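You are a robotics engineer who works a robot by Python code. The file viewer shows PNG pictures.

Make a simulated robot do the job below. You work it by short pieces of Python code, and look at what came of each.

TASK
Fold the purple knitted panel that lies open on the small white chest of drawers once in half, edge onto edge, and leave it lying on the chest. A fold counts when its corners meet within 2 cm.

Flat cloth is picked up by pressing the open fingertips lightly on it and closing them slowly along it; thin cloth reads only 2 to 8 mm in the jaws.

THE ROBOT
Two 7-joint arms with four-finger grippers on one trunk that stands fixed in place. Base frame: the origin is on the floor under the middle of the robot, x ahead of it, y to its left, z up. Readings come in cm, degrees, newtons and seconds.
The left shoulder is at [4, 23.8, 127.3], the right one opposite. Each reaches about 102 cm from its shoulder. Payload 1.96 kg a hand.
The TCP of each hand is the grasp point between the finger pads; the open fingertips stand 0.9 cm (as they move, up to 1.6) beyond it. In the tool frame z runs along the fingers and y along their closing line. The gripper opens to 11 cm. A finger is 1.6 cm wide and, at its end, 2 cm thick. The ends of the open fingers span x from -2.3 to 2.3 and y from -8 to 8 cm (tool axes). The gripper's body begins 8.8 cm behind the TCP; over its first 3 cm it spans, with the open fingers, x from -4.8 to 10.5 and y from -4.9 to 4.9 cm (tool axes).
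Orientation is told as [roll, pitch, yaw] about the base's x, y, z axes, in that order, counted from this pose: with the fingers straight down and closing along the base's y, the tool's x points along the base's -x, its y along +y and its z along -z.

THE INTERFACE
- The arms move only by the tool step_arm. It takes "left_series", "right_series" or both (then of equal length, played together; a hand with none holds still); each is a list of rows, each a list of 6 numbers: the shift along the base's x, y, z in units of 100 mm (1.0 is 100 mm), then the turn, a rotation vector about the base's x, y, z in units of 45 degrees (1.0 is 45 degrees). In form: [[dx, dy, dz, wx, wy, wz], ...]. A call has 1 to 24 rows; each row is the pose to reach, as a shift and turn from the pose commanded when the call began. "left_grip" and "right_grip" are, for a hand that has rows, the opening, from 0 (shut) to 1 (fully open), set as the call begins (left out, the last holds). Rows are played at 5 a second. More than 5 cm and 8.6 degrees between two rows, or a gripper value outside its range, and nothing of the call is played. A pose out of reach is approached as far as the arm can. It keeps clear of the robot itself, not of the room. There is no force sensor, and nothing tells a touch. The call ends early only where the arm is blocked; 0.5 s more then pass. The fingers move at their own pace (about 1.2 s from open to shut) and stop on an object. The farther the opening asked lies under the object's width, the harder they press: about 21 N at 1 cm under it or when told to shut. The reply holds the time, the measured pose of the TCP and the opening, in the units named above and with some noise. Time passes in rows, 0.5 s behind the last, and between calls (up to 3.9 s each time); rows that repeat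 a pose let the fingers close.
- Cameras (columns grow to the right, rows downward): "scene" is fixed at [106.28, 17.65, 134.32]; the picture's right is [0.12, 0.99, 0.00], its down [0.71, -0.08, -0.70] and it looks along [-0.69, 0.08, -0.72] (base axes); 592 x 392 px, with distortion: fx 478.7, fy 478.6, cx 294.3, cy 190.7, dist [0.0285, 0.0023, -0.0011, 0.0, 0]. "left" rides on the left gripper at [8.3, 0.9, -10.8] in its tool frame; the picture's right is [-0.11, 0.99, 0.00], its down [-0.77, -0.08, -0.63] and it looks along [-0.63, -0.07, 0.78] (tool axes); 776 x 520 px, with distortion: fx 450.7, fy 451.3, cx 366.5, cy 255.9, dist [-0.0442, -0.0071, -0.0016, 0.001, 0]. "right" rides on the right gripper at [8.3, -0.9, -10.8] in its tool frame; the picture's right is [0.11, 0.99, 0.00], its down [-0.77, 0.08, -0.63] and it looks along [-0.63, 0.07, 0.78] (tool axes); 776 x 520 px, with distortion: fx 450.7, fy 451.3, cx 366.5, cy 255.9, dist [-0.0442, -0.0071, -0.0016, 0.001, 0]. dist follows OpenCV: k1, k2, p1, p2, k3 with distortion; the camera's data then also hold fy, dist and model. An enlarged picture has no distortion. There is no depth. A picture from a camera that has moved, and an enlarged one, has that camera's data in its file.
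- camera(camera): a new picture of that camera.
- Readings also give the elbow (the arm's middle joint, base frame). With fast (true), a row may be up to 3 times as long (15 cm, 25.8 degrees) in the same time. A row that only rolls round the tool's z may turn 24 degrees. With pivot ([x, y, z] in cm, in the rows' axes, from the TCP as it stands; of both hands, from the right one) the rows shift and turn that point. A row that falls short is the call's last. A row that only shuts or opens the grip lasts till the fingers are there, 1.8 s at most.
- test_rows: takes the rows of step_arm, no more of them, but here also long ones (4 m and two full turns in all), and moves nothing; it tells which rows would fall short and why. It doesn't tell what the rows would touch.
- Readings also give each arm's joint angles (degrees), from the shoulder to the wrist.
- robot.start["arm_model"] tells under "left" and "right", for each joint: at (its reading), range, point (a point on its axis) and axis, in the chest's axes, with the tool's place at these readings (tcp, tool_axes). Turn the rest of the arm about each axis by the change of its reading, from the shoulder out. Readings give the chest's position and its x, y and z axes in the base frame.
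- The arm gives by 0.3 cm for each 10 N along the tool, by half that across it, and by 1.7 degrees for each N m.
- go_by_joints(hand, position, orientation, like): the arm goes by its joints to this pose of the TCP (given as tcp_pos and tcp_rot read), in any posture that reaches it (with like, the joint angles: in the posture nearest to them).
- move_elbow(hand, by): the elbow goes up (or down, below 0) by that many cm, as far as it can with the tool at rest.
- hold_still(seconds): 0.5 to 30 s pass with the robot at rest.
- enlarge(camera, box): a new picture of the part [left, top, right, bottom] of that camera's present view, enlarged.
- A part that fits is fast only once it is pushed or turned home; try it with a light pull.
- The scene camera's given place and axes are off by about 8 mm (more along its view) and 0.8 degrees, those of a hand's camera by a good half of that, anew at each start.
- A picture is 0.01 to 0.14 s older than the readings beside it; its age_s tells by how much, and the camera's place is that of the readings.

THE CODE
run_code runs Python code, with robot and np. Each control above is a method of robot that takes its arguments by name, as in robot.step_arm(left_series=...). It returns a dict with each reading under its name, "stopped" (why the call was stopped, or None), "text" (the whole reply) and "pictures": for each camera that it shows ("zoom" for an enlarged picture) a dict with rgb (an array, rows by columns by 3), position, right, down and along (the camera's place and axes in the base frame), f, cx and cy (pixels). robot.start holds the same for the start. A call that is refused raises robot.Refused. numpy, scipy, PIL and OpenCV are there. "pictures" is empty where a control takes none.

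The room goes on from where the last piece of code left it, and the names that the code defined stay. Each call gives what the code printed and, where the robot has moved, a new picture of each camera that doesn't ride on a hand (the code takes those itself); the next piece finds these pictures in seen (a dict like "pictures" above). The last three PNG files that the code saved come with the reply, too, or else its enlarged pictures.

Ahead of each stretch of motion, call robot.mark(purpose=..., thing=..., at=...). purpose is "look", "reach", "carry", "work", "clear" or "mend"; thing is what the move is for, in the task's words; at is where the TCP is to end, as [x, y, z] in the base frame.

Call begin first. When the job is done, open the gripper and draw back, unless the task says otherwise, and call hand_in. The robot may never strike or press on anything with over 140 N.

Request:
begin()

```text
The code runs in /workdir/runs/start0.
time: 0.0
left_tcp_pos: [53.87, 50.16, 94.73]
left_tcp_rot: [0.0, 0.0, 52.9]
left_gripper_width: 11.0
left_joint angles: [48.5, 63.9, -47.1, 97.8, 113.9, -118.9, 119.6]
left_elbow: [21.51, 62.17, 114.68]
right_tcp_pos: [66.7, -0.01, 90.89]
right_tcp_rot: [0.0, 0.0, 53.0]
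right_gripper_width: 11.01
right_joint angles: [70.4, 8.9, -76.1, 69.8, 105.6, -113.7, 42.4]
right_elbow: [45.74, -27.52, 113.06]
chest position: [0.03, 0.07, 127.31]
chest axes: [[1.0, 0.0, 0.0], [0.0, 1.0, 0.0], [0.0, 0.0, 1.0]]
at 0 s; pictures: scene
```

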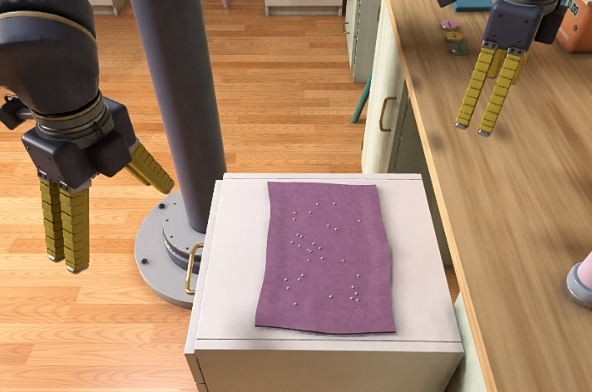

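```python
from PIL import Image
import cv2, json
print(robot.start.keys())
for k,v in robot.start.items():
    if k not in ('pictures',): print(k, v)
p=robot.start['pictures']['scene']
print({k:v for k,v in p.items() if k!='rgb'})
L=robot.camera(camera='left'); R=robot.camera(camera='right')
Image.fromarray(L['pictures']['left']['rgb']).save('l0.png')
Image.fromarray(R['pictures']['right']['rgb']).save('r0.png')
Z=robot.enlarge(camera='scene',box=[170,150,480,370])
Image.fromarray(Z['pictures']['zoom']['rgb']).save('z0.png')
print({k:v for k,v in Z['pictures']['zoom'].items() if k!='rgb'}, Z['pictures']['zoom']['rgb'].shape)
print({k:v for k,v in L['pictures']['left'].items() if k!='rgb'})
print({k:v for k,v in R['pictures']['right'].items() if k!='rgb'})
```

```text
dict_keys(['stopped', 'text', 'time', 'left_tcp_pos', 'left_tcp_rot', 'left_gripper_width', 'left_joint angles', 'left_elbow', 'right_tcp_pos', 'right_tcp_rot', 'right_gripper_width', 'right_joint angles', 'right_elbow', 'chest position', 'chest axes', 'pictures', 'arm_model'])
stopped None
text time: 0.0
left_tcp_pos: [53.87, 50.16, 94.73]
left_tcp_rot: [0.0, 0.0, 52.9]
left_gripper_width: 11.0
left_joint angles: [48.5, 63.9, -47.1, 97.8, 113.9, -118.9, 119.6]
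left_elbow: [21.51, 62.17, 114.68]
right_tcp_pos: [66.7, -0.01, 90.89]
right_tcp_rot: [0.0, 0.0, 53.0]
right_gripper_width: 11.01
right_joint angles: [70.4, 8.9, -76.1, 69.8, 105.6, -113.7, 42.4]
right_elbow: [45.74, -27.52, 113.06]
chest position: [0.03, 0.07, 127.31]
chest axes: [[1.0, 0.0, 0.0], [0.0, 1.0, 0.0], [0.0, 0.0, 1.0]]
time 0.0
left_tcp_pos [53.87, 50.16, 94.73]
left_tcp_rot [0.0, 0.0, 52.9]
left_gripper_width 11.0
left_joint angles [48.5, 63.9, -47.1, 97.8, 113.9, -118.9, 119.6]
left_elbow [21.51, 62.17, 114.68]
right_tcp_pos [66.7, -0.01, 90.89]
right_tcp_rot [0.0, 0.0, 53.0]
right_gripper_width 11.01
right_joint angles [70.4, 8.9, -76.1, 69.8, 105.6, -113.7, 42.4]
right_elbow [45.74, -27.52, 113.06]
chest position [0.03, 0.07, 127.31]
chest axes [[1.0, 0.0, 0.0], [0.0, 1.0, 0.0], [0.0, 0.0, 1.0]]
arm_model {'left': {'at': [48.46, 63.91, -47.11, 97.79, 113.94, -118.86, 119.63], 'range': [[-66.0, 170.0], [-23.0, 147.0], [-147.0, 147.0], [2.0, 144.0], [-164.0, 164.0], [-164.0, 164.0], [-172.0, 172.0]], 'point': [[4.0, 16.11, 0.0], [4.0, 23.83, 0.0], [8.37, 35.75, -3.87], [21.69, 62.51, -12.67], [32.98, 60.46, -12.36], [53.78, 50.16, -9.75], [53.78, 50.16, -15.25]], 'axis': [[0.0, -1.0, 0.0], [0.6632, 0.0, 0.7484], [-0.3291, -0.8981, 0.2917], [-0.0285, -0.2993, -0.9537], [-0.8905, 0.441, -0.1118], [-0.7947, -0.3439, 0.5001], [0.0, 0.0, 1.0]], 'slides': [False, False, False, False, False, False, False], 'tcp': [53.78, 50.16, -32.53], 'tool_axes': [[-0.6014, -0.799, -0.0001], [-0.799, 0.6013, 0.0], [0.0, 0.0, -1.0]]}, 'right': {'at': [70.4, 8.89, -76.08, 69.77, 105.56, -113.68, 42.42], 'range': [[-66.0, 170.0], [-23.0, 147.0], [-147.0, 147.0], [2.0, 144.0], [-164.0, 164.0], [-164.0, 164.0], [-172.0, 172.0]], 'point': [[4.0, -16.11, 0.0], [4.0, -23.83, 0.0], [16.36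, -25.88, -4.4], [45.92, -27.5, -14.08], [54.38, -19.77, -14.76], [66.77, 0.0, -13.57], [66.77, 0.0, -19.07]], 'axis': [[0.0, -1.0, 0.0], [-0.3355, 0.0, -0.942], [0.9307, -0.1546, -0.3315], [0.2906, -0.2377, 0.9268], [0.5301, 0.8464, 0.0508], [0.8621, 0.081, -0.5002], [0.0, -0.0002, -1.0]], 'slides': [False, False, False, False, False, False, False], 'tcp': [66.76, -0.01, -36.35], 'tool_axes': [[-0.6025, -0.7982, 0.0001], [-0.7982, 0.6025, -0.0001], [0.0, -0.0002, -1.0]]}}
{'position': array([106.28,  17.65, 134.32]), 'right': array([0.1162, 0.9932, 0.    ]), 'down': array([ 0.711 , -0.0832, -0.6983]), 'along': array([-0.6936,  0.0811, -0.7158]), 'f': 478.7, 'cx': 294.3, 'cy': 190.7, 'fy': 478.6, 'dist': array([ 0.0285,  0.0023, -0.0011,  0.    ,  0.    ]), 'model': 'radial', 'age_s': 0.039}
{'position': array([106.28,  17.65, 134.32]), 'right': array([0.1162, 0.9932, 0.    ]), 'down': array([ 0.711 , -0.0832, -0.6983]), 'along': array([-0.6936,  0.0811, -0.7158]), 'f': 856.1, 'cx': 241.5, 'cy': 72.6, 'age_s': 0.039} (393, 592, 3)
{'position': array([ 47.98,  43.92, 105.43]), 'right': array([-0.7302,  0.6832, -0.0012]), 'down': array([0.53  , 0.5676, 0.63  ]), 'along': array([ 0.4311,  0.4594, -0.7766]), 'f': 450.7, 'cx': 366.5, 'cy': 255.9, 'fy': 451.3, 'dist': array([-0.0442, -0.0071, -0.0016,  0.001 ,  0.    ]), 'model': 'radial', 'age_s': 0.033}
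{'position': array([ 62.5 ,  -7.15, 101.79]), 'right': array([-8.581e-01,  5.135e-01,  8.000e-04]), 'down': array([0.3989, 0.6657, 0.6307]), 'along': array([ 0.3233,  0.5415, -0.776 ]), 'f': 450.7, 'cx': 366.5, 'cy': 255.9, 'fy': 451.3, 'dist': array([-0.0442, -0.0071, -0.0016,  0.001 ,  0.    ]), 'model': 'radial', 'age_s': 0.039}
at 0 s; pictures: l0.png, r0.png, z0.png
```

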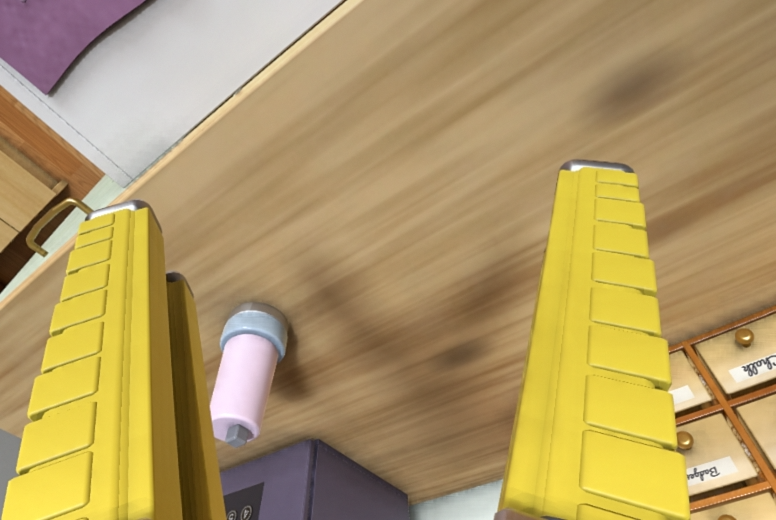

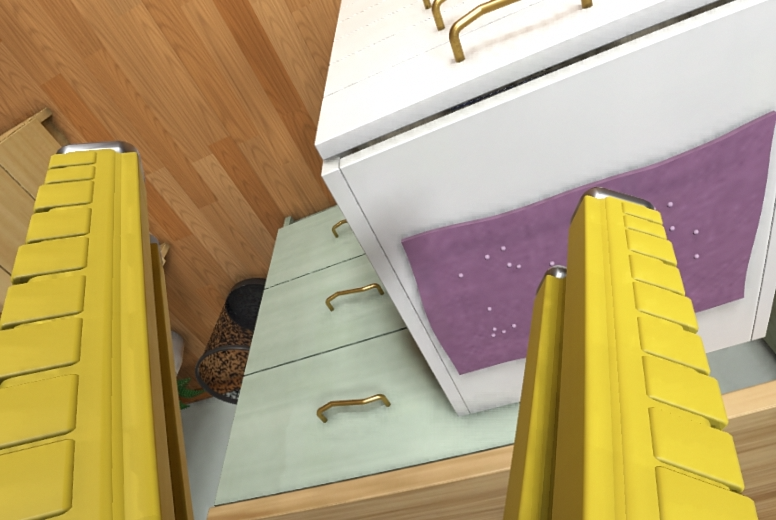

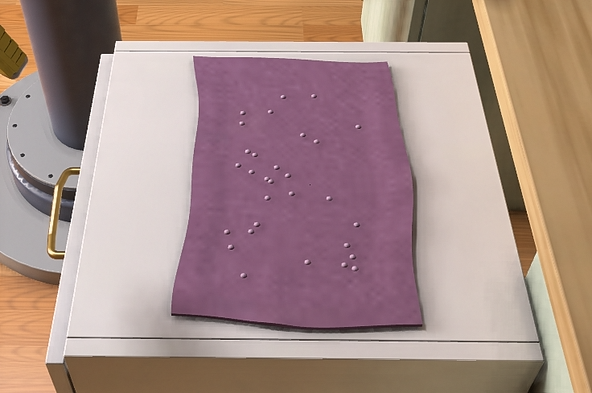

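```python
def ray(p,u,v):
    fy=p.get('fy',p['f'])
    if 'dist' in p:
        K=np.array([[p['f'],0,p['cx']],[0,fy,p['cy']],[0,0,1.]])
        x,y=cv2.undistortPoints(np.array([[[u,v]]],float),K,np.array(p['dist'],float))[0,0]
    else:
        x,y=(u-p['cx'])/p['f'],(v-p['cy'])/fy
    d=x*np.array(p['right'])+y*np.array(p['down'])+np.array(p['along'])
    return np.array(p['position'],float),d/np.linalg.norm(d)
def tri(*rs):
    A=np.zeros((3,3));b=np.zeros(3)
    for o,d in rs:
        M=np.eye(3)-np.outer(d,d);A+=M;b+=M@o
    X=np.linalg.solve(A,b)
    return X,[round(float(np.linalg.norm(np.cross(X-o,d))),2) for o,d in rs]
def onz(p,u,v,z):
    o,d=ray(p,u,v);return o+d*(z-o[2])/d[2]
def proj(p,X):
    q=np.array(X,float)-p['position'];c=np.array([q@p['right'],q@p['down'],q@p['along']])
    K=np.array([[p['f'],0,p['cx']],[0,p.get('fy',p['f']),p['cy']],[0,0,1.]])
    return cv2.projectPoints(c[None],np.zeros(3),np.zeros(3),K,np.array(p.get('dist',np.zeros(5)),float))[0][0,0]
z0=Z['pictures']['zoom'];l0=L['pictures']['left'];r0=R['pictures']['right'];s0=p
np.set_printoptions(precision=2,suppress=True)
print(tri(ray(z0,171,314),ray(r0,402,240)))
print(tri(ray(z0,421,324),ray(r0,460,374)))
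print(tri(ray(z0,421,324),ray(r0,460,374),ray(l0,48,94)))
print(tri(ray(z0,387,62),ray(r0,745,297)))
print('beads')
print(tri(ray(z0,243.5,275),ray(r0,461,275)))
print(tri(ray(z0,307,262),ray(r0,489.5,309)))
print(tri(ray(z0,358,127),ray(r0,696.5,256)))
print('chest')
print(tri(ray(z0,64,356),ray(r0,324,160)))
zs=[]
for i,b in enumerate([[240,290,340,356],[330,290,430,356],[250,165,400,225]]):
    q=robot.enlarge(camera='scene',box=b)['pictures']['zoom'];zs.append(q);Image.fromarray(q['rgb']).save(f'zz{i}.png')
```

```text
(array([71.64, 15.46, 70.42]), [0.7, 0.7])
(array([74.97, 35.56, 70.69]), [0.56, 0.56])
(array([74.83, 35.44, 70.61]), [0.6, 0.57, 0.31])
(array([44.87, 40.22, 70.04]), [0.48, 0.48])
beads
(array([68.82, 21.83, 70.49]), [0.66, 0.66])
(array([68.2 , 27.43, 70.53]), [0.6, 0.6])
(array([47.4 , 37.33, 64.24]), [0.46, 0.46])
chest
(array([73.56,  6.36, 68.97]), [0.95, 0.95])
at 0 s; pictures: zz0.png, zz1.png, zz2.png
```

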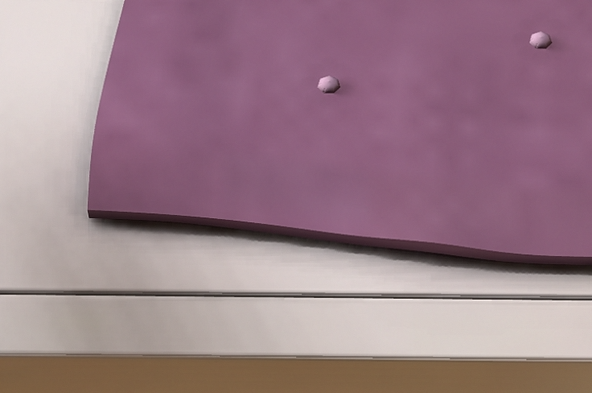

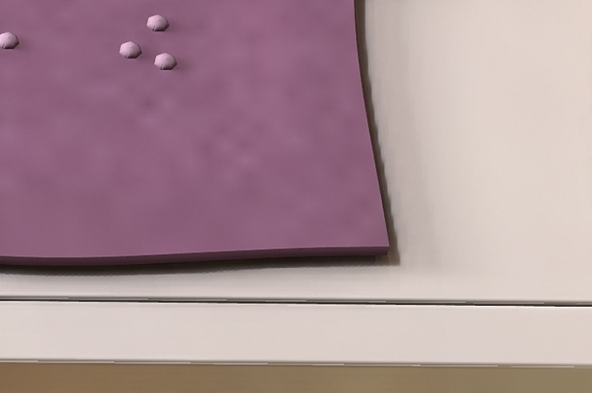

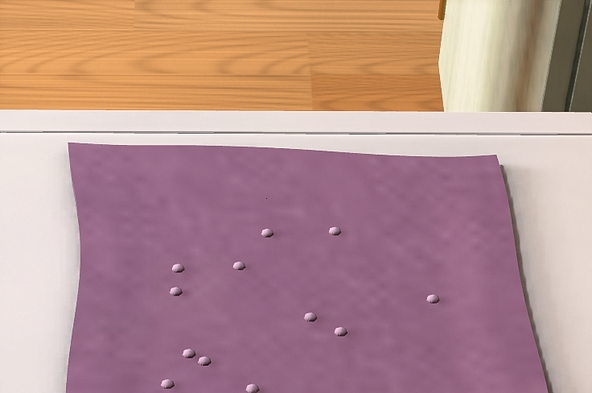

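```python
def plane(p,a,b):
    o,d1=ray(p,*a);_,d2=ray(p,*b);n=np.cross(d1,d2);n/=np.linalg.norm(n);return n,n@o
nS=plane(s0,(401,65),(489,388))
for (u,v) in [(0,303),(130,190),(240,97),(360,3)]:
    o,d=ray(l0,u,v);t=(nS[1]-nS[0]@o)/(nS[0]@d);print('L',o+t*d)
for (u,v) in [(212,507),(505,446),(776,381)]:
    o,d=ray(r0,u,v);t=(nS[1]-nS[0]@o)/(nS[0]@d);print('R',o+t*d)
for nm,(q,u,v) in dict(A=(zs[0],88.5,210.5),B=(zs[1],388.5,246.5),D=(zs[2],68,142),C=(zs[2],497,155),mid=(zs[1],50,257)).items():
    print(nm,onz(q,u,v,70.4))
for u,v in [(64,356),(542,361),(467,43),(116,41)]: print('chest',onz(z0,u,v,70))
rz=[]
for i,b in enumerate([[380,210,580,390],[600,90,776,320]]):
    q=robot.enlarge(camera='right',box=b)['pictures']['zoom'];rz.append(q);Image.fromarray(q['rgb']).save(f'rz{i}.png')
lz=robot.enlarge(camera='left',box=[0,0,200,200])['pictures']['zoom'];Image.fromarray(lz['rgb']).save('lz.png')
```

```text
L [88.25 41.87 79.73]
L [70.05 44.26 79.58]
L [59.59 45.58 79.63]
L [51.27 46.88 79.06]
R [116.76  40.    75.29]
R [74.64 45.63 74.69]
R [44.99 49.48 74.57]
A [71.   15.98 70.4 ]
B [74.31 36.14 70.4 ]
D [41.25 20.07 70.4 ]
C [44.52 40.38 70.4 ]
mid [73.63 27.88 70.4 ]
chest [73.52  7.3  70.  ]
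chest [78.33 44.82 70.  ]
chest [42.34 49.79 70.  ]
chest [37.59 11.92 70.  ]
at 0 s; pictures: rz0.png, rz1.png, lz.png
```

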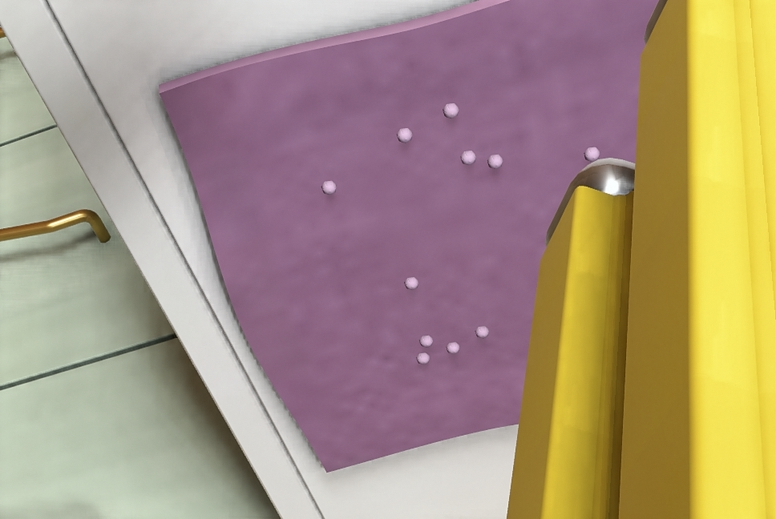

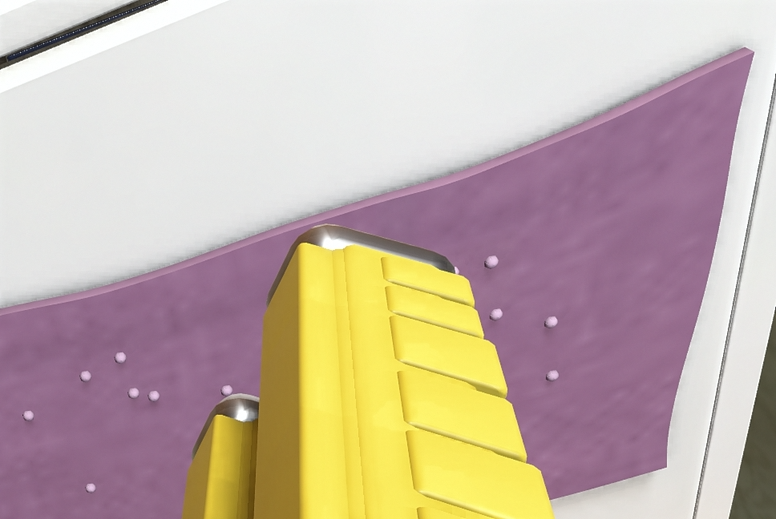

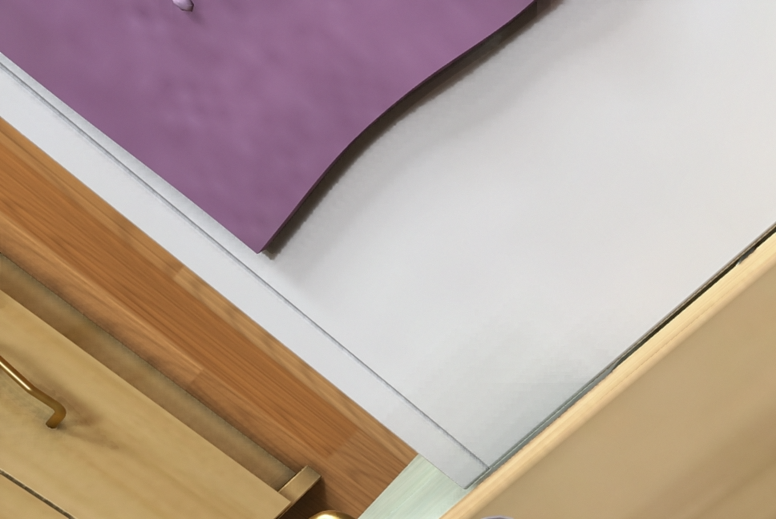

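```python
from scipy.spatial.transform import Rotation as Ro
R0=np.array([[-1,0,0],[0,1,0],[0,0,-1.]])
def Rof(rpy): return Ro.from_euler('xyz',rpy,degrees=True)
cmdP=np.array([53.83,50.18,94.75]); cmdR=Rof([0,0,53.0])
def rows_of(poses):
    return [list(map(float,np.r_[(np.array(P)-cmdP)/10,(Rr*cmdR.inv()).as_rotvec(degrees=True)/45])) for P,Rr in poses]
yaw=81.5
ax=np.array([np.cos(np.radians(yaw)),np.sin(np.radians(yaw)),0]); uu=np.array([-ax[1],ax[0],0])
def tilt(a): return Ro.from_rotvec(-a*ax,degrees=True)*Rof([0,0,yaw])
G=np.array([69.6,26.2,71.8])
poses=[(G+[0,0,8],tilt(0)),(G,tilt(0)),(G+uu*4+[0,0,6],tilt(10)),(G+uu*11+[0,0,10],tilt(30)),(G+uu*18+[0,0,7],tilt(50)),(G+uu*23+[0,0,2.5],tilt(65)),(G+uu*31+[0,0,8],tilt(65))]
print(robot.test_rows(left_series=rows_of(poses))['text'])
for u,v in [(570,52),(455,45),(580,295),(470,8)]: print(onz(s0,u,v,79.6))
```

```text
every row is in reach
[18.23 88.65 79.6 ]
[11.99 65.08 79.6 ]
[76.51 58.65 79.6 ]
[-5.17 75.05 79.6 ]
at 0 s; pictures: scene
```

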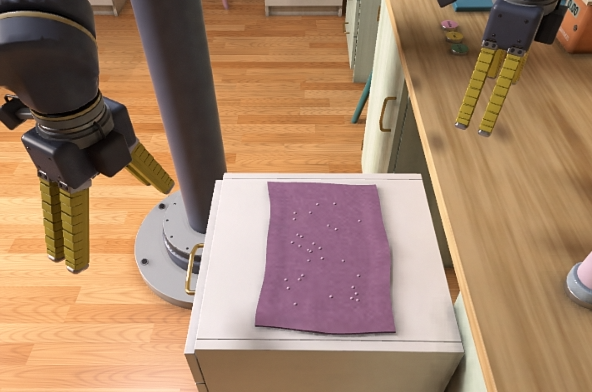

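```python
from scipy.spatial.transform import Slerp
def play(poses,grip=None):
    global cmdP,cmdR
    kw=dict(left_series=rows_of(poses))
    if grip is not None: kw['left_grip']=float(grip)
    r=robot.step_arm(**kw)
    cmdP,cmdR=np.array(poses[-1][0],float),poses[-1][1]
    print('t',r['time'],'cmd',cmdP,'got',r['left_tcp_pos'],r['left_tcp_rot'],'w',r['left_gripper_width'],'elbow',r['left_elbow'],'stopped',r['stopped'])
    return r
def ease(n): 
    t=np.arange(1,n+1)/n; return 0.5-0.5*np.cos(np.pi*t)
def shot(cam,name=None):
    r=robot.camera(camera=cam);q=r['pictures'][cam];q['read']={k:v for k,v in r.items() if k not in('pictures','text')}
    if name: Image.fromarray(q['rgb']).save(name)
    return q
def zoom(cam,box,name=None):
    q=robot.enlarge(camera=cam,box=box)['pictures']['zoom']
    if name: Image.fromarray(q['rgb']).save(name)
    return q
robot.mark(purpose='reach',thing='purple knitted panel',at=[69.6,26.2,71.8])
P0=cmdP.copy();P2=np.array([69.6,26.2,77.5]);P1=np.array([68.0,28.6,92.0])
sl=Slerp([0,1],Ro.concatenate([cmdR,tilt(0)]))
poses=[((1-s)**2*P0+2*s*(1-s)*P1+s*s*P2,sl(min(s,1))) for s in ease(15)]
r=play(poses,grip=0.5)
l1=shot('left','l1.png'); r1=shot('right','r1.png'); s1=zoom('scene',[220,170,440,350],'s1.png')
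print(l1['read'])
```

```text
t 3.4 cmd [69.6 26.2 77.5] got [69.55, 26.09, 77.49] [-0.2, -0.1, 81.3] w 5.64 elbow [38.15, 39.67, 104.21] stopped None
{'stopped': None, 'taken': ''}
at 3 s; pictures: scene, l1.png, r1.png, s1.png
```

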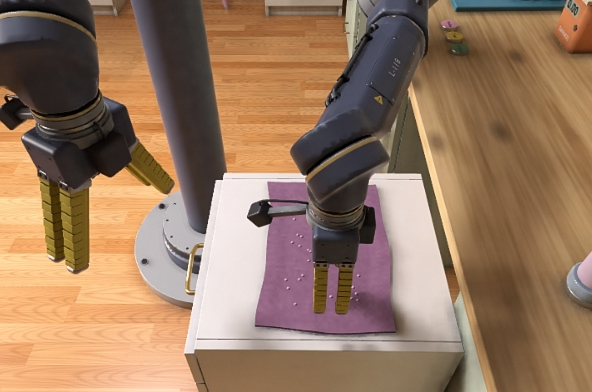

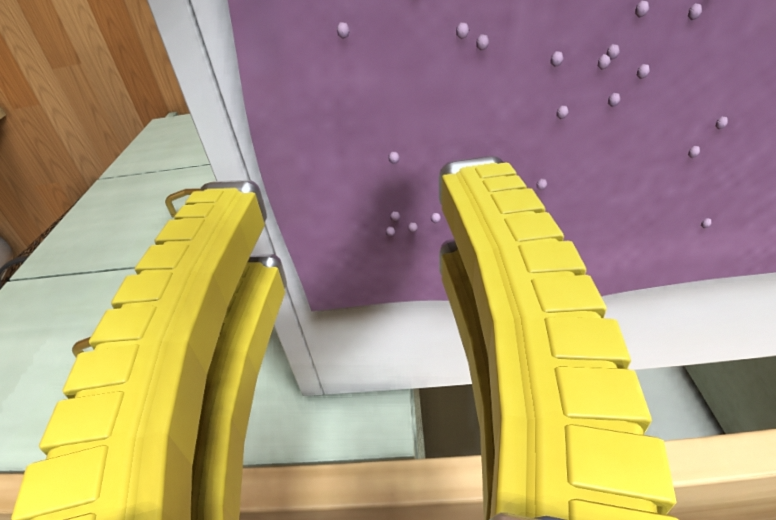

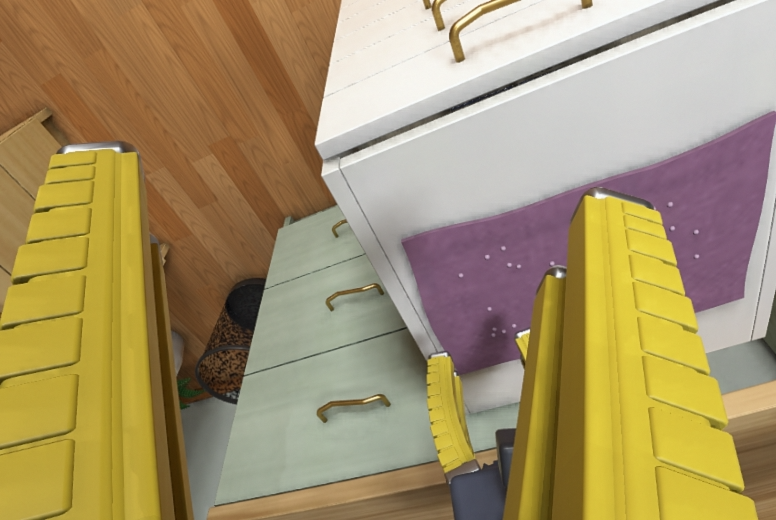

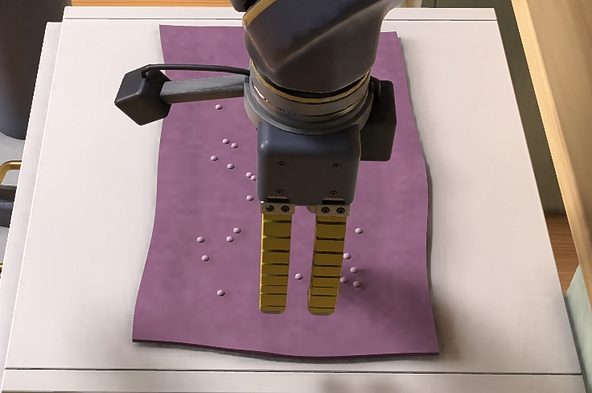

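```python
from scipy.optimize import least_squares
S={1:(243.5,275),2:(230,247),3:(226.5,231.5),4:(251,231.5),5:(256.5,224.5),6:(307,262),7:(344.5,265),8:(353.5,268.5),9:(352,257),10:(346.5,245),12:(329,198.5),13:(292,193.5),14:(267.5,198),15:(266.5,179),16:(271,181.5),17:(287.5,175.5),18:(276,167),23:(303,135),24:(316.5,141.5),25:(358,127),26:(283,97),27:(314,96.5),28:(270,111.5),29:(242,113)}
RZ0={1:(329,187),2:(404.5,134.5),3:(450.5,110),4:(468,157.5),5:(495.5,161),6:(411,283),7:(426,340.5),8:(423,358),9:(453,347),10:(482.5,331),14:(592,153)}
RZ1={29:(491.5,261),28:(496,314),26:(551,322),27:(552,375)}
L1={1:(343,30),4:(462,30),5:(482,41),6:(394,157),7:(395,215),8:(390,231),9:(413,226),10:(435,217),12:(542,183),13:(562,111),14:(557,58),15:(613,50),16:(604,61),17:(614,99),18:(643,70),23:(722,122),24:(694,151),25:(706,222)}
obs=[]
for k,v in S.items(): obs.append(('s',z0,k,v,0.8))
for k,v in RZ0.items(): obs.append(('r',rz[0],k,v,1.5))
for k,v in RZ1.items(): obs.append(('r',rz[1],k,v,1.5))
for k,v in L1.items(): obs.append(('l',l1,k,v,1.2))
obs+=[('s',zs[0],'A',(88.5,210.5),2),('s',zs[1],'B',(388.5,246.5),2),('s',zs[2],'D',(68,142),1.5),('s',zs[2],'C',(497,155),1.5),
 ('r',rz[0],'A',(160.5,93),2),('r',rz[0],'B',(327,471.5),2),('r',rz[1],'D',(753,53),2),('r',rz[1],'C',(666.5,467),2),
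 ('l',l1,'B',(311,310),1.5),('l',dict(lz,base=l0),'B',(258,252),3)]
for o in obs:
    if o[0]=='r': o[1]['base']=r0
    if o[0]=='s': o[1]['base']=s0
def corr(q,e):
    b=q.get('base',q);M=np.c_[b['right'],b['down'],b['along']]
    Rr=Ro.from_rotvec(M@e[3:],degrees=True)
    o=dict(q);o['position']=q['position']+M@e[:3]
    for k in('right','down','along'):o[k]=Rr.apply(q[k])
    return o
keys=list(dict.fromkeys(o[2] for o in obs))
X0=[]
for k in keys:
    o=[o for o in obs if o[2]==k][0];X0.append(onz(o[1],*o[3],70.5))
ci={'s':0,'r':1,'l':2}
sig=np.r_[[.45,.45,.8,.46,.46,.46],[.28]*6,[.28]*6]
def res(x):
    E=x[:18].reshape(3,6);zb,zc=x[18:20];X=x[20:].reshape(-1,3);out=[x[:18]/sig]
    for c,q,k,v,s in obs: out.append((proj(corr(q,E[ci[c]]),X[keys.index(k)])-v)/s)
    out.append([(X[i,2]-(zc if isinstance(k,str) else zb))/0.04 for i,k in enumerate(keys)])
    return np.concatenate(out)
sol=least_squares(res,np.r_[np.zeros(18),70.5,70.4,np.ravel(X0)])
E=sol.x[:18].reshape(3,6);print(E,sol.x[18:20],'cost',sol.cost,len(sol.fun))
cov=np.linalg.inv(sol.jac.T@sol.jac);print('sd',np.sqrt(np.diag(cov))[:23])
PT={k:x for k,x in zip(keys,sol.x[20:].reshape(-1,3))}
for k in 'ABCD':print(k,PT[k])
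rr=sol.fun[18:18+2*len(obs)].reshape(-1,2)
print([(o[0],o[2],np.round(r_,1)) for o,r_ in zip(obs,rr) if np.abs(r_).max()>1.5])
a=zoom('left',[170,130,530,330],'a.png');b=zoom('right',[410,300,560,400],'b.png');c=zoom('scene',[290,280,380,345],'c.png')
```

```text
[[-0.12  0.32 -0.09 -0.18 -0.61 -0.23]
 [ 0.27  0.03  0.31  0.16  0.34  0.08]
 [ 0.2  -0.01 -0.4  -0.19  0.08 -0.01]] [70.44 70.51] cost 9.875132109451272 180
sd [0.32 0.32 0.36 0.22 0.24 0.2  0.19 0.22 0.23 0.18 0.2  0.16 0.19 0.2
 0.21 0.24 0.21 0.17 0.26 0.26 0.18 0.2  0.26]
A [71.66 15.14 70.51]
B [74.8  35.18 70.51]
C [45.31 39.06 70.51]
D [42.13 18.9  70.51]
[]
at 3 s; pictures: a.png, b.png, c.png
```

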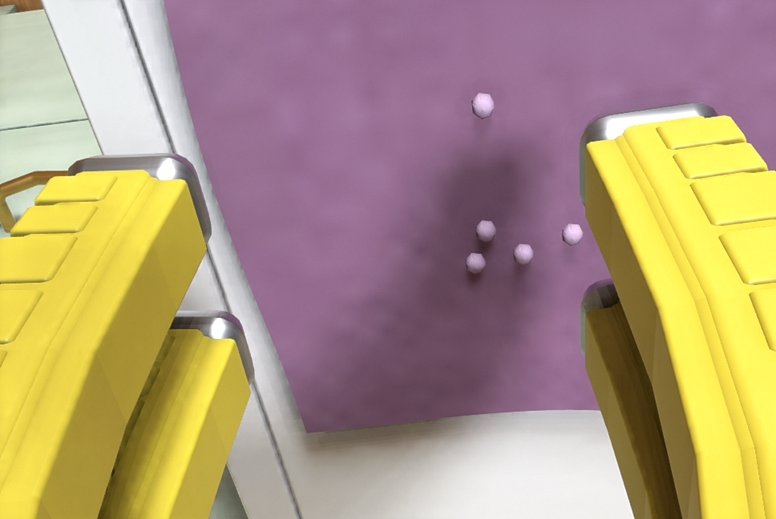

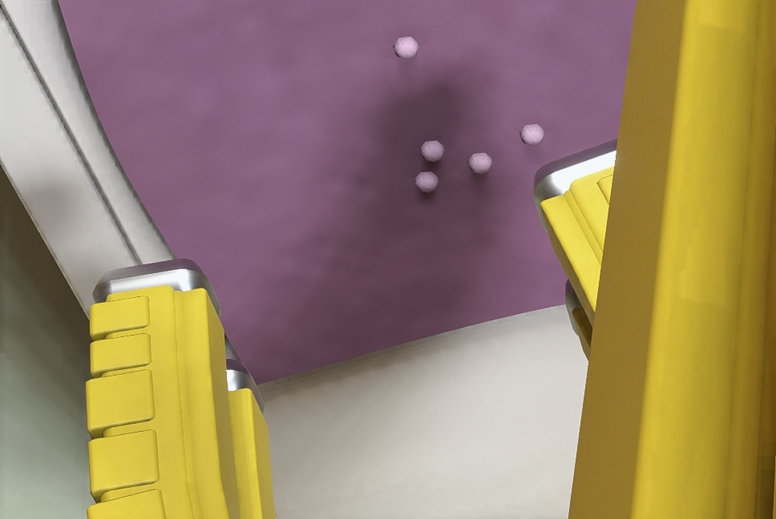

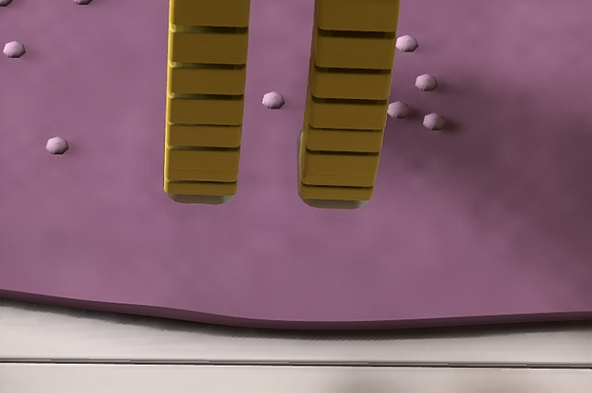

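```python
def CL(q,base=None):
    q=dict(q)
    if base is not None:q['base']=base
    return corr(q,E[2])
def CR(q): return corr(dict(q,base=r0),E[1])
def CS(q): return corr(dict(q,base=s0),E[0])
def toolframe(q):
    # tool pose from the nominal camera pose
    Mt=np.c_[[-0.11,0.99,0],[-0.77,-0.08,-0.63],[-0.63,-0.07,0.78]]
    U,_,Vt=np.linalg.svd(Mt);Mt=U@Vt
    Rw=np.c_[q['right'],q['down'],q['along']]@Mt.T
    return q['position']-Rw@np.array([8.3,0.9,-10.8]),Rw
def intool(q,base,u,v,xt):
    T,Rw=toolframe(base);o,d=ray(CL(q,base),u,v);o=Rw.T@(o-T);d=Rw.T@d
    return o+d*(xt-o[0])/d[0]
print(toolframe(l1))
for uv in [(185,181),(587,141)]:print('pad end',intool(a,l1,*uv,2.3))
for uv in [(170,154),(90,156),(610,114),(700,103)]:print('cap',intool(a,l1,*uv,2.1))
for uv in [(234,339),(585,310)]:print('far pad end',intool(a,l1,*uv,-0.7))
print('tri',tri(ray(CL(a,l1),185,181),ray(CR(b),205,290)),tri(ray(CL(a,l1),587,141),ray(CR(b),541,203)))
for uv in [(130,205),(560,170),(565,162),(145,208)]:print('open',intool(l0,l0,*uv,2.3))
for uv in [(200,312),(260,319),(330,321),(400,321)]:print('edge',onz(CS(c),*uv,70.45))
for uv in [(165,15),(185,115),(212,215)]:print('edgeL',onz(CL(a,l1),*uv,70.45))
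```

```text
(array([69.3 , 26.03, 77.41]), array([[-0.15, -0.99,  0.  ],
       [-0.99,  0.15,  0.  ],
       [-0.  , -0.  , -1.  ]]))
pad end [ 2.3  -2.71 -0.25]
pad end [ 2.3   2.54 -0.2 ]
cap [ 2.1  -3.21  0.89]
cap [ 2.1  -4.42  1.06]
cap [2.1  2.98 0.82]
cap [2.1  4.21 0.89]
far pad end [-0.7  -2.81  0.06]
far pad end [-0.7   2.54  0.06]
tri (array([71.99, 23.77, 76.87]), [0.01, 0.01]) (array([66.39, 24.58, 76.85]), [0.03, 0.03])
open [ 2.3  -6.45 -0.22]
open [ 2.3   5.59 -0.54]
open [ 2.3   5.85 -0.14]
open [ 2.3  -5.88 -0.48]
edge [73.61 24.29 70.45]
edge [73.95 25.68 70.45]
edge [74.18 27.32 70.45]
edge [74.36 28.97 70.45]
edgeL [73.65 23.54 70.45]
edgeL [74.14 25.63 70.45]
edgeL [74.55 28.07 70.45]
at 3 s; pictures: none, as the robot has not moved
```

```python
G=np.array([69.55,25.75,71.65])
robot.mark(purpose='reach',thing='purple knitted panel',at=list(G))
P0=cmdP.copy()
poses=[(P0+(G-P0)*np.array([min(1,1.5*s),min(1,1.5*s),s]),tilt(0)) for s in ease(7)]
r=play(poses,grip=0.44)
l2=shot('left');a2=zoom('left',[170,100,530,330],'a.png');b2=zoom('right',[410,230,560,380],'b.png');c2=zoom('scene',[280,280,380,346],'c.png')
print(l2['position'],l1['position'])
```

```text
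t 5.1 cmd [69.55 25.75 71.65] got [69.52, 25.72, 71.97] [-0.1, -0.2, 81.3] w 5.03 elbow [37.83, 37.45, 102.44] stopped None
[67.18 17.61 82.56] [67.18 17.93 88.19]
at 5 s; pictures: scene, a.png, b.png, c.png
```

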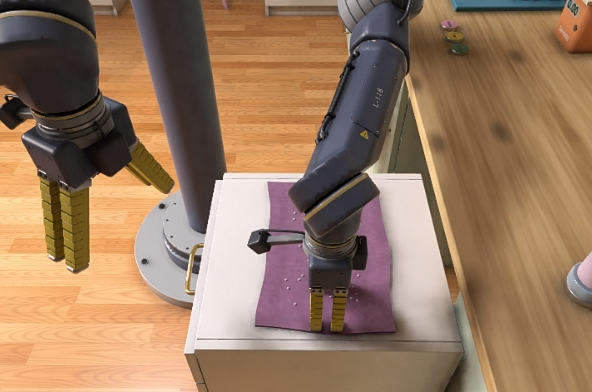

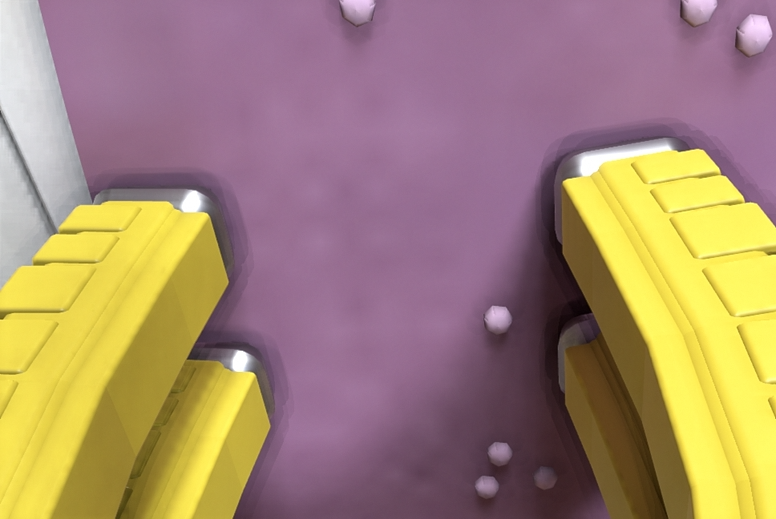

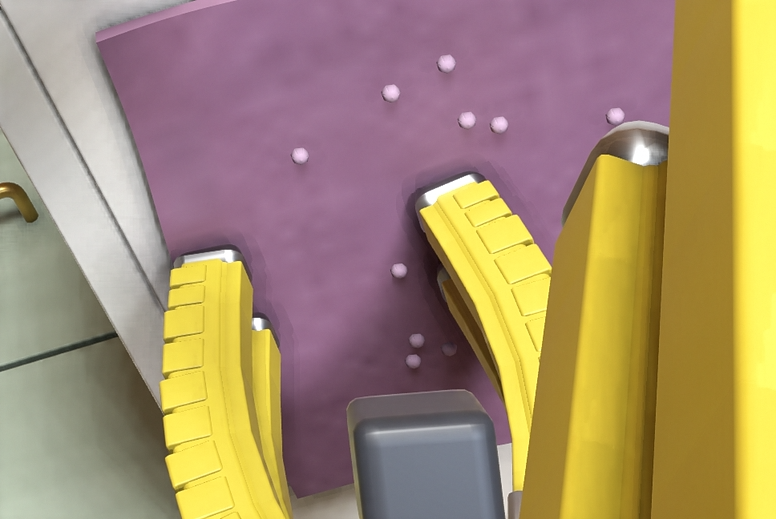

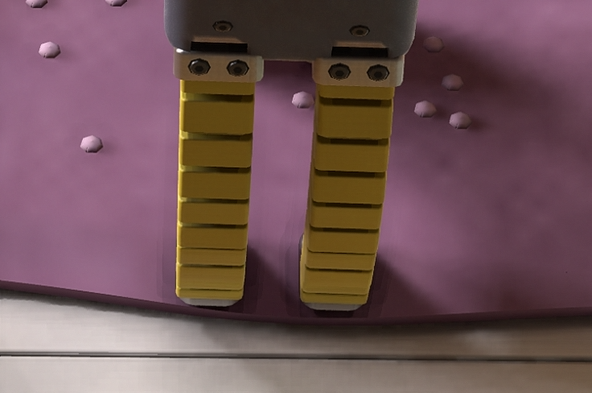

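```python
ims=[]
for g in (0.33,0.22):
    r=play([(G,tilt(0))],grip=g)
    ims.append(zoom('left',[170,60,530,330])['rgb'])
Image.fromarray(np.vstack(ims)).save('a.png')
b2=zoom('right',[380,200,580,400],'b.png');c2=zoom('scene',[240,250,410,356],'c.png')
```

```text
t 6.0 cmd [69.55 25.75 71.65] got [69.57, 25.69, 71.97] [-0.2, 0.0, 81.4] w 3.91 elbow [37.97, 37.5, 102.41] stopped None
t 6.8 cmd [69.55 25.75 71.65] got [69.52, 25.73, 71.83] [-0.1, 0.0, 81.4] w 2.73 elbow [37.73, 37.4, 102.06] stopped None
at 7 s; pictures: scene, a.png, b.png, c.png
```

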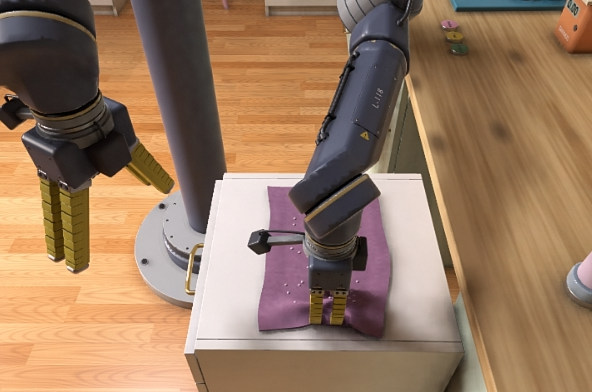

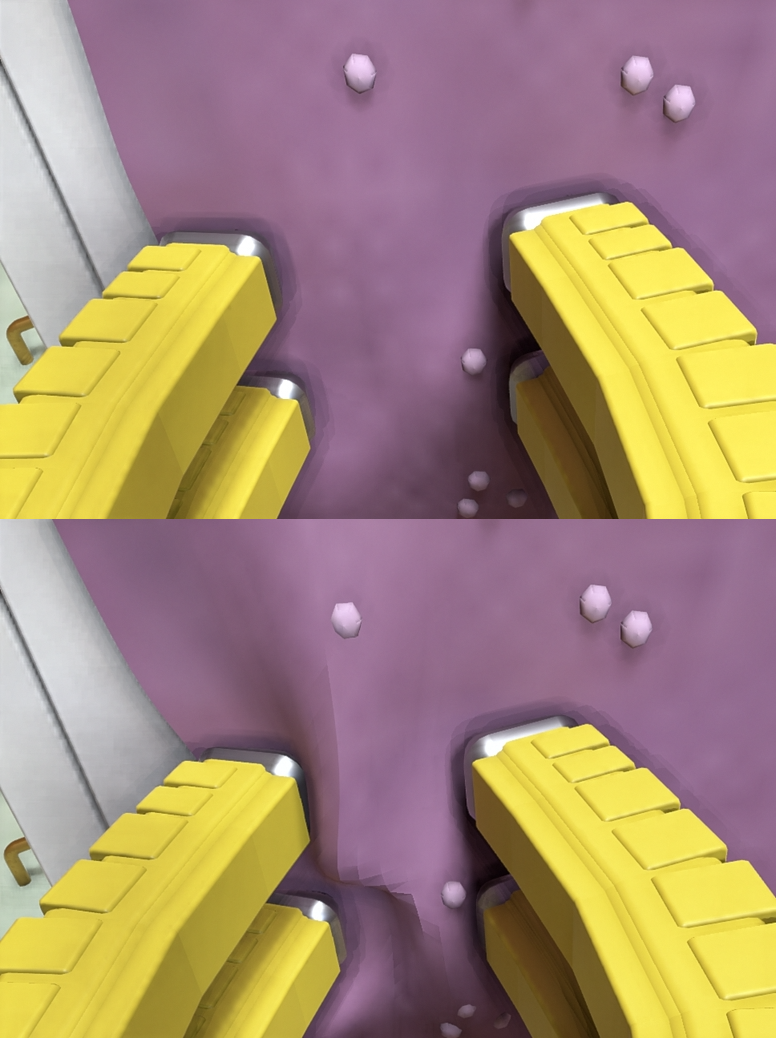

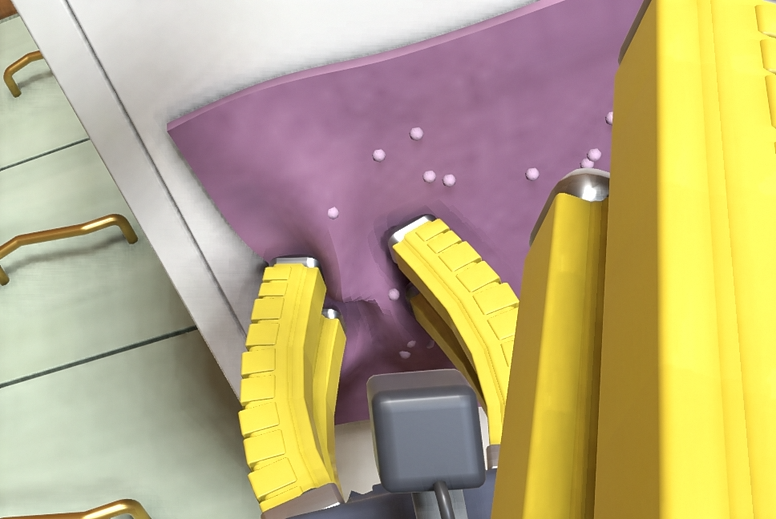

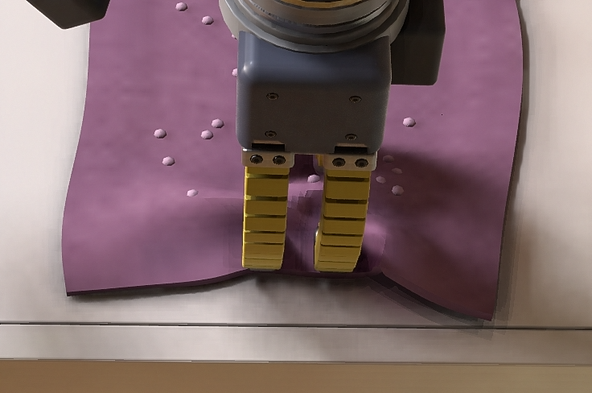

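```python
ims=[]
for g,dz in ((0.11,-0.1),(0.0,-0.2)):
    r=play([(G+[0,0,dz],tilt(0))]*(1 if g else 2),grip=g)
    ims.append(zoom('left',[170,60,530,330])['rgb'])
Image.fromarray(np.vstack(ims)).save('a.png')
b2=zoom('right',[380,200,580,400],'b.png');c2=zoom('scene',[240,250,410,356],'c.png')
```

```text
t 7.7 cmd [69.55 25.75 71.55] got [69.65, 25.67, 71.62] [-0.2, 0.0, 81.4] w 1.48 elbow [37.78, 37.51, 101.72] stopped None
t 8.6 cmd [69.55 25.75 71.45] got [69.56, 25.72, 71.58] [-0.1, 0.1, 81.4] w 0.48 elbow [38.05, 37.05, 101.77] stopped None
at 9 s; pictures: scene, a.png, b.png, c.png
```

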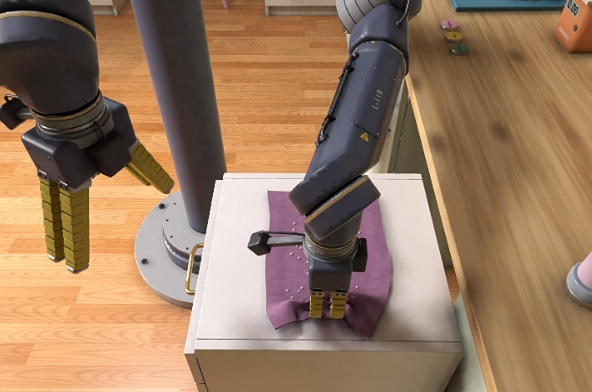

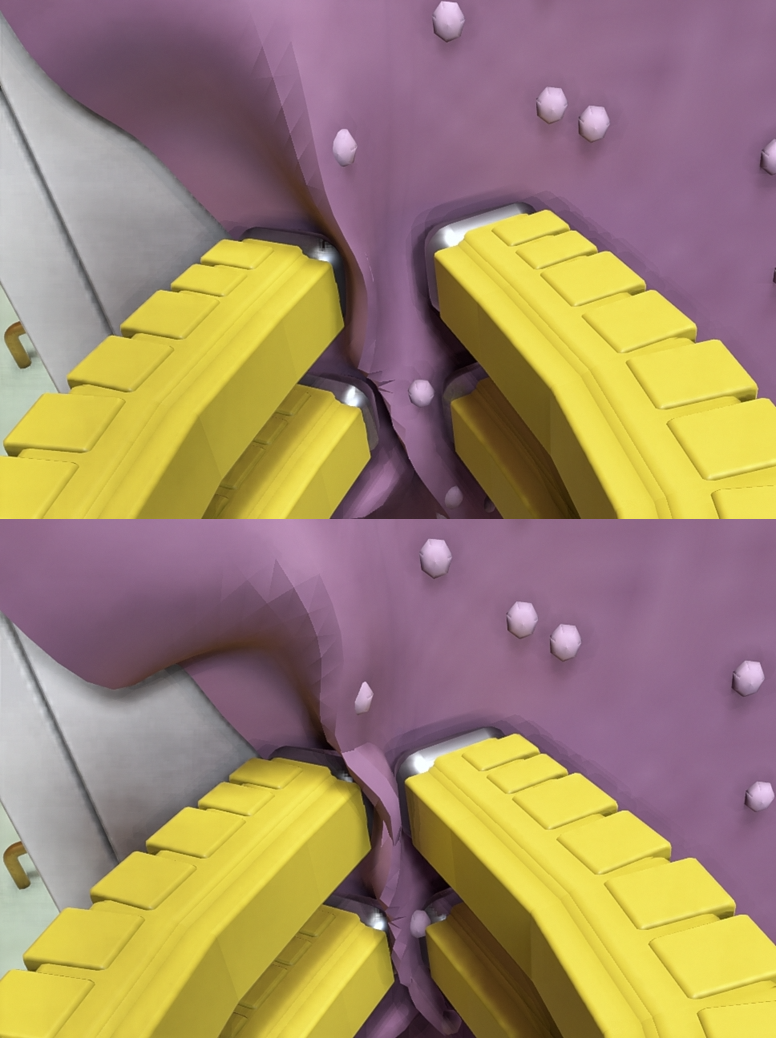

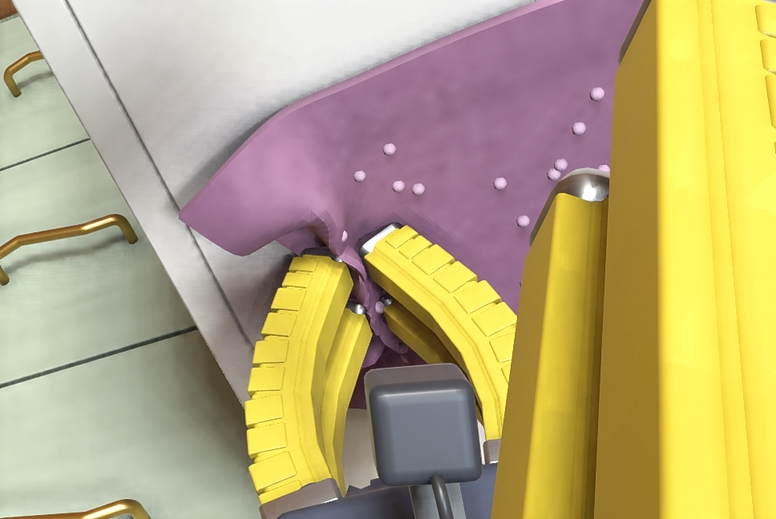

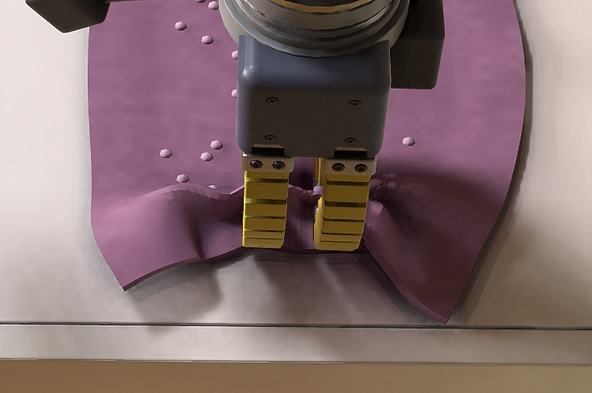

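```python
d2=zoom('scene',[250,165,400,225]);Image.fromarray(d2['rgb']).save('d_before.png')
robot.mark(purpose='work',thing='purple knitted panel',at=[61.0,27.0,81.0])
P0=cmdP.copy()
poses=[]
for s in ease(11):
    th=np.radians(90*s)
    poses.append((P0+uu*8.6*(1-np.cos(th))+np.array([0,0,9.6*np.sin(th)]),tilt(15*s*s)))
r=play(poses)
l3=shot('left','a.png');b3=zoom('right',[370,80,776,440],'b.png');c3=zoom('scene',[220,170,440,346],'c.png')
```

```text
t 11.3 cmd [61.04 27.02 81.05] got [60.87, 26.97, 81.18] [-14.8, 0.2, 81.7] w 0.31 elbow [29.23, 50.31, 102.31] stopped None
at 13 s; pictures: scene, a.png, b.png, c.png
```

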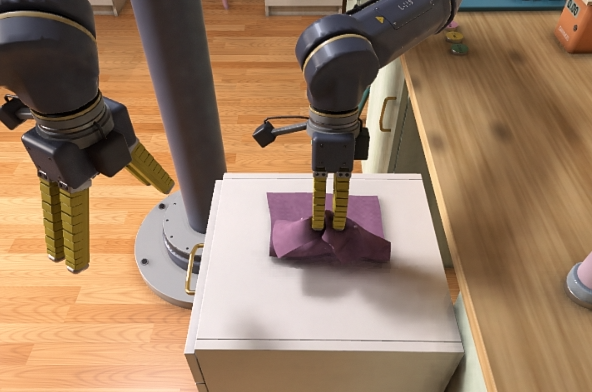

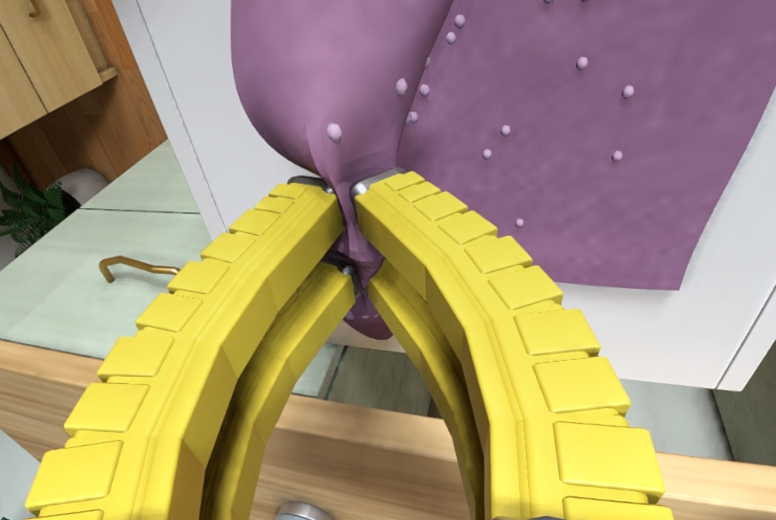

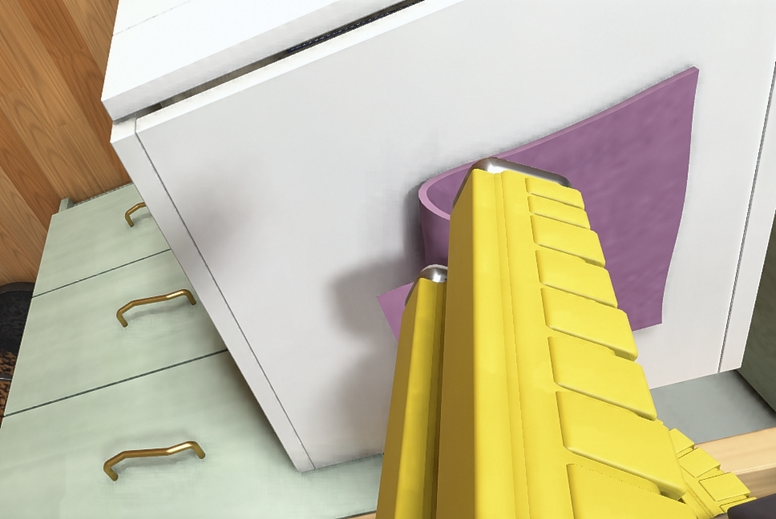

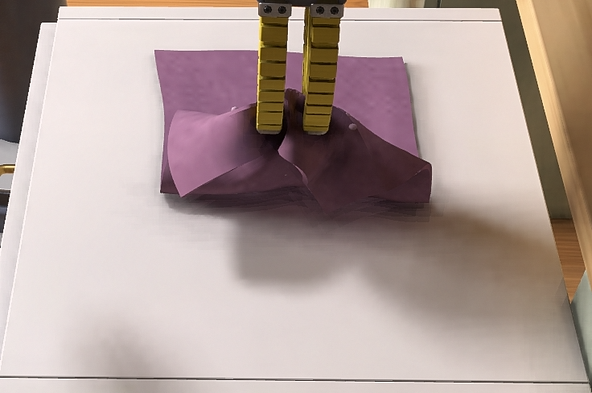

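```python
c3b=zoom('scene',[260,185,400,278],'c.png')
im=c3b['rgb'].astype(float);im=np.clip((im/255)**0.7*255*1.15,0,255).astype(np.uint8)
Image.fromarray(im).resize((1184,786),Image.LANCZOS).save('c.png')
print('D',onz(CS(c3),154.5,49.5,70.5),onz(CR(b3),699,69,70.5),'C',onz(CS(c3),403,57.5,70.5),onz(CR(b3),661,323,70.5),onz(CL(l3),680,290,70.5))
print('A',tri(ray(CS(c3),180,197),ray(CR(b3),377,296)))
print('loop',onz(CS(c3),161,192,72),onz(CR(b3),419,190,72))
```

```text
D [44.97 18.59 70.5 ] [44.95 18.52 70.5 ] C [48.14 38.78 70.5 ] [48.2  38.72 70.5 ] [47.95 38.98 70.5 ]
A (array([64.45, 19.28, 76.48]), [0.02, 0.02])
loop [60.61 18.09 72.  ] [59.98 17.19 72.  ]
at 13 s; pictures: c.png
```

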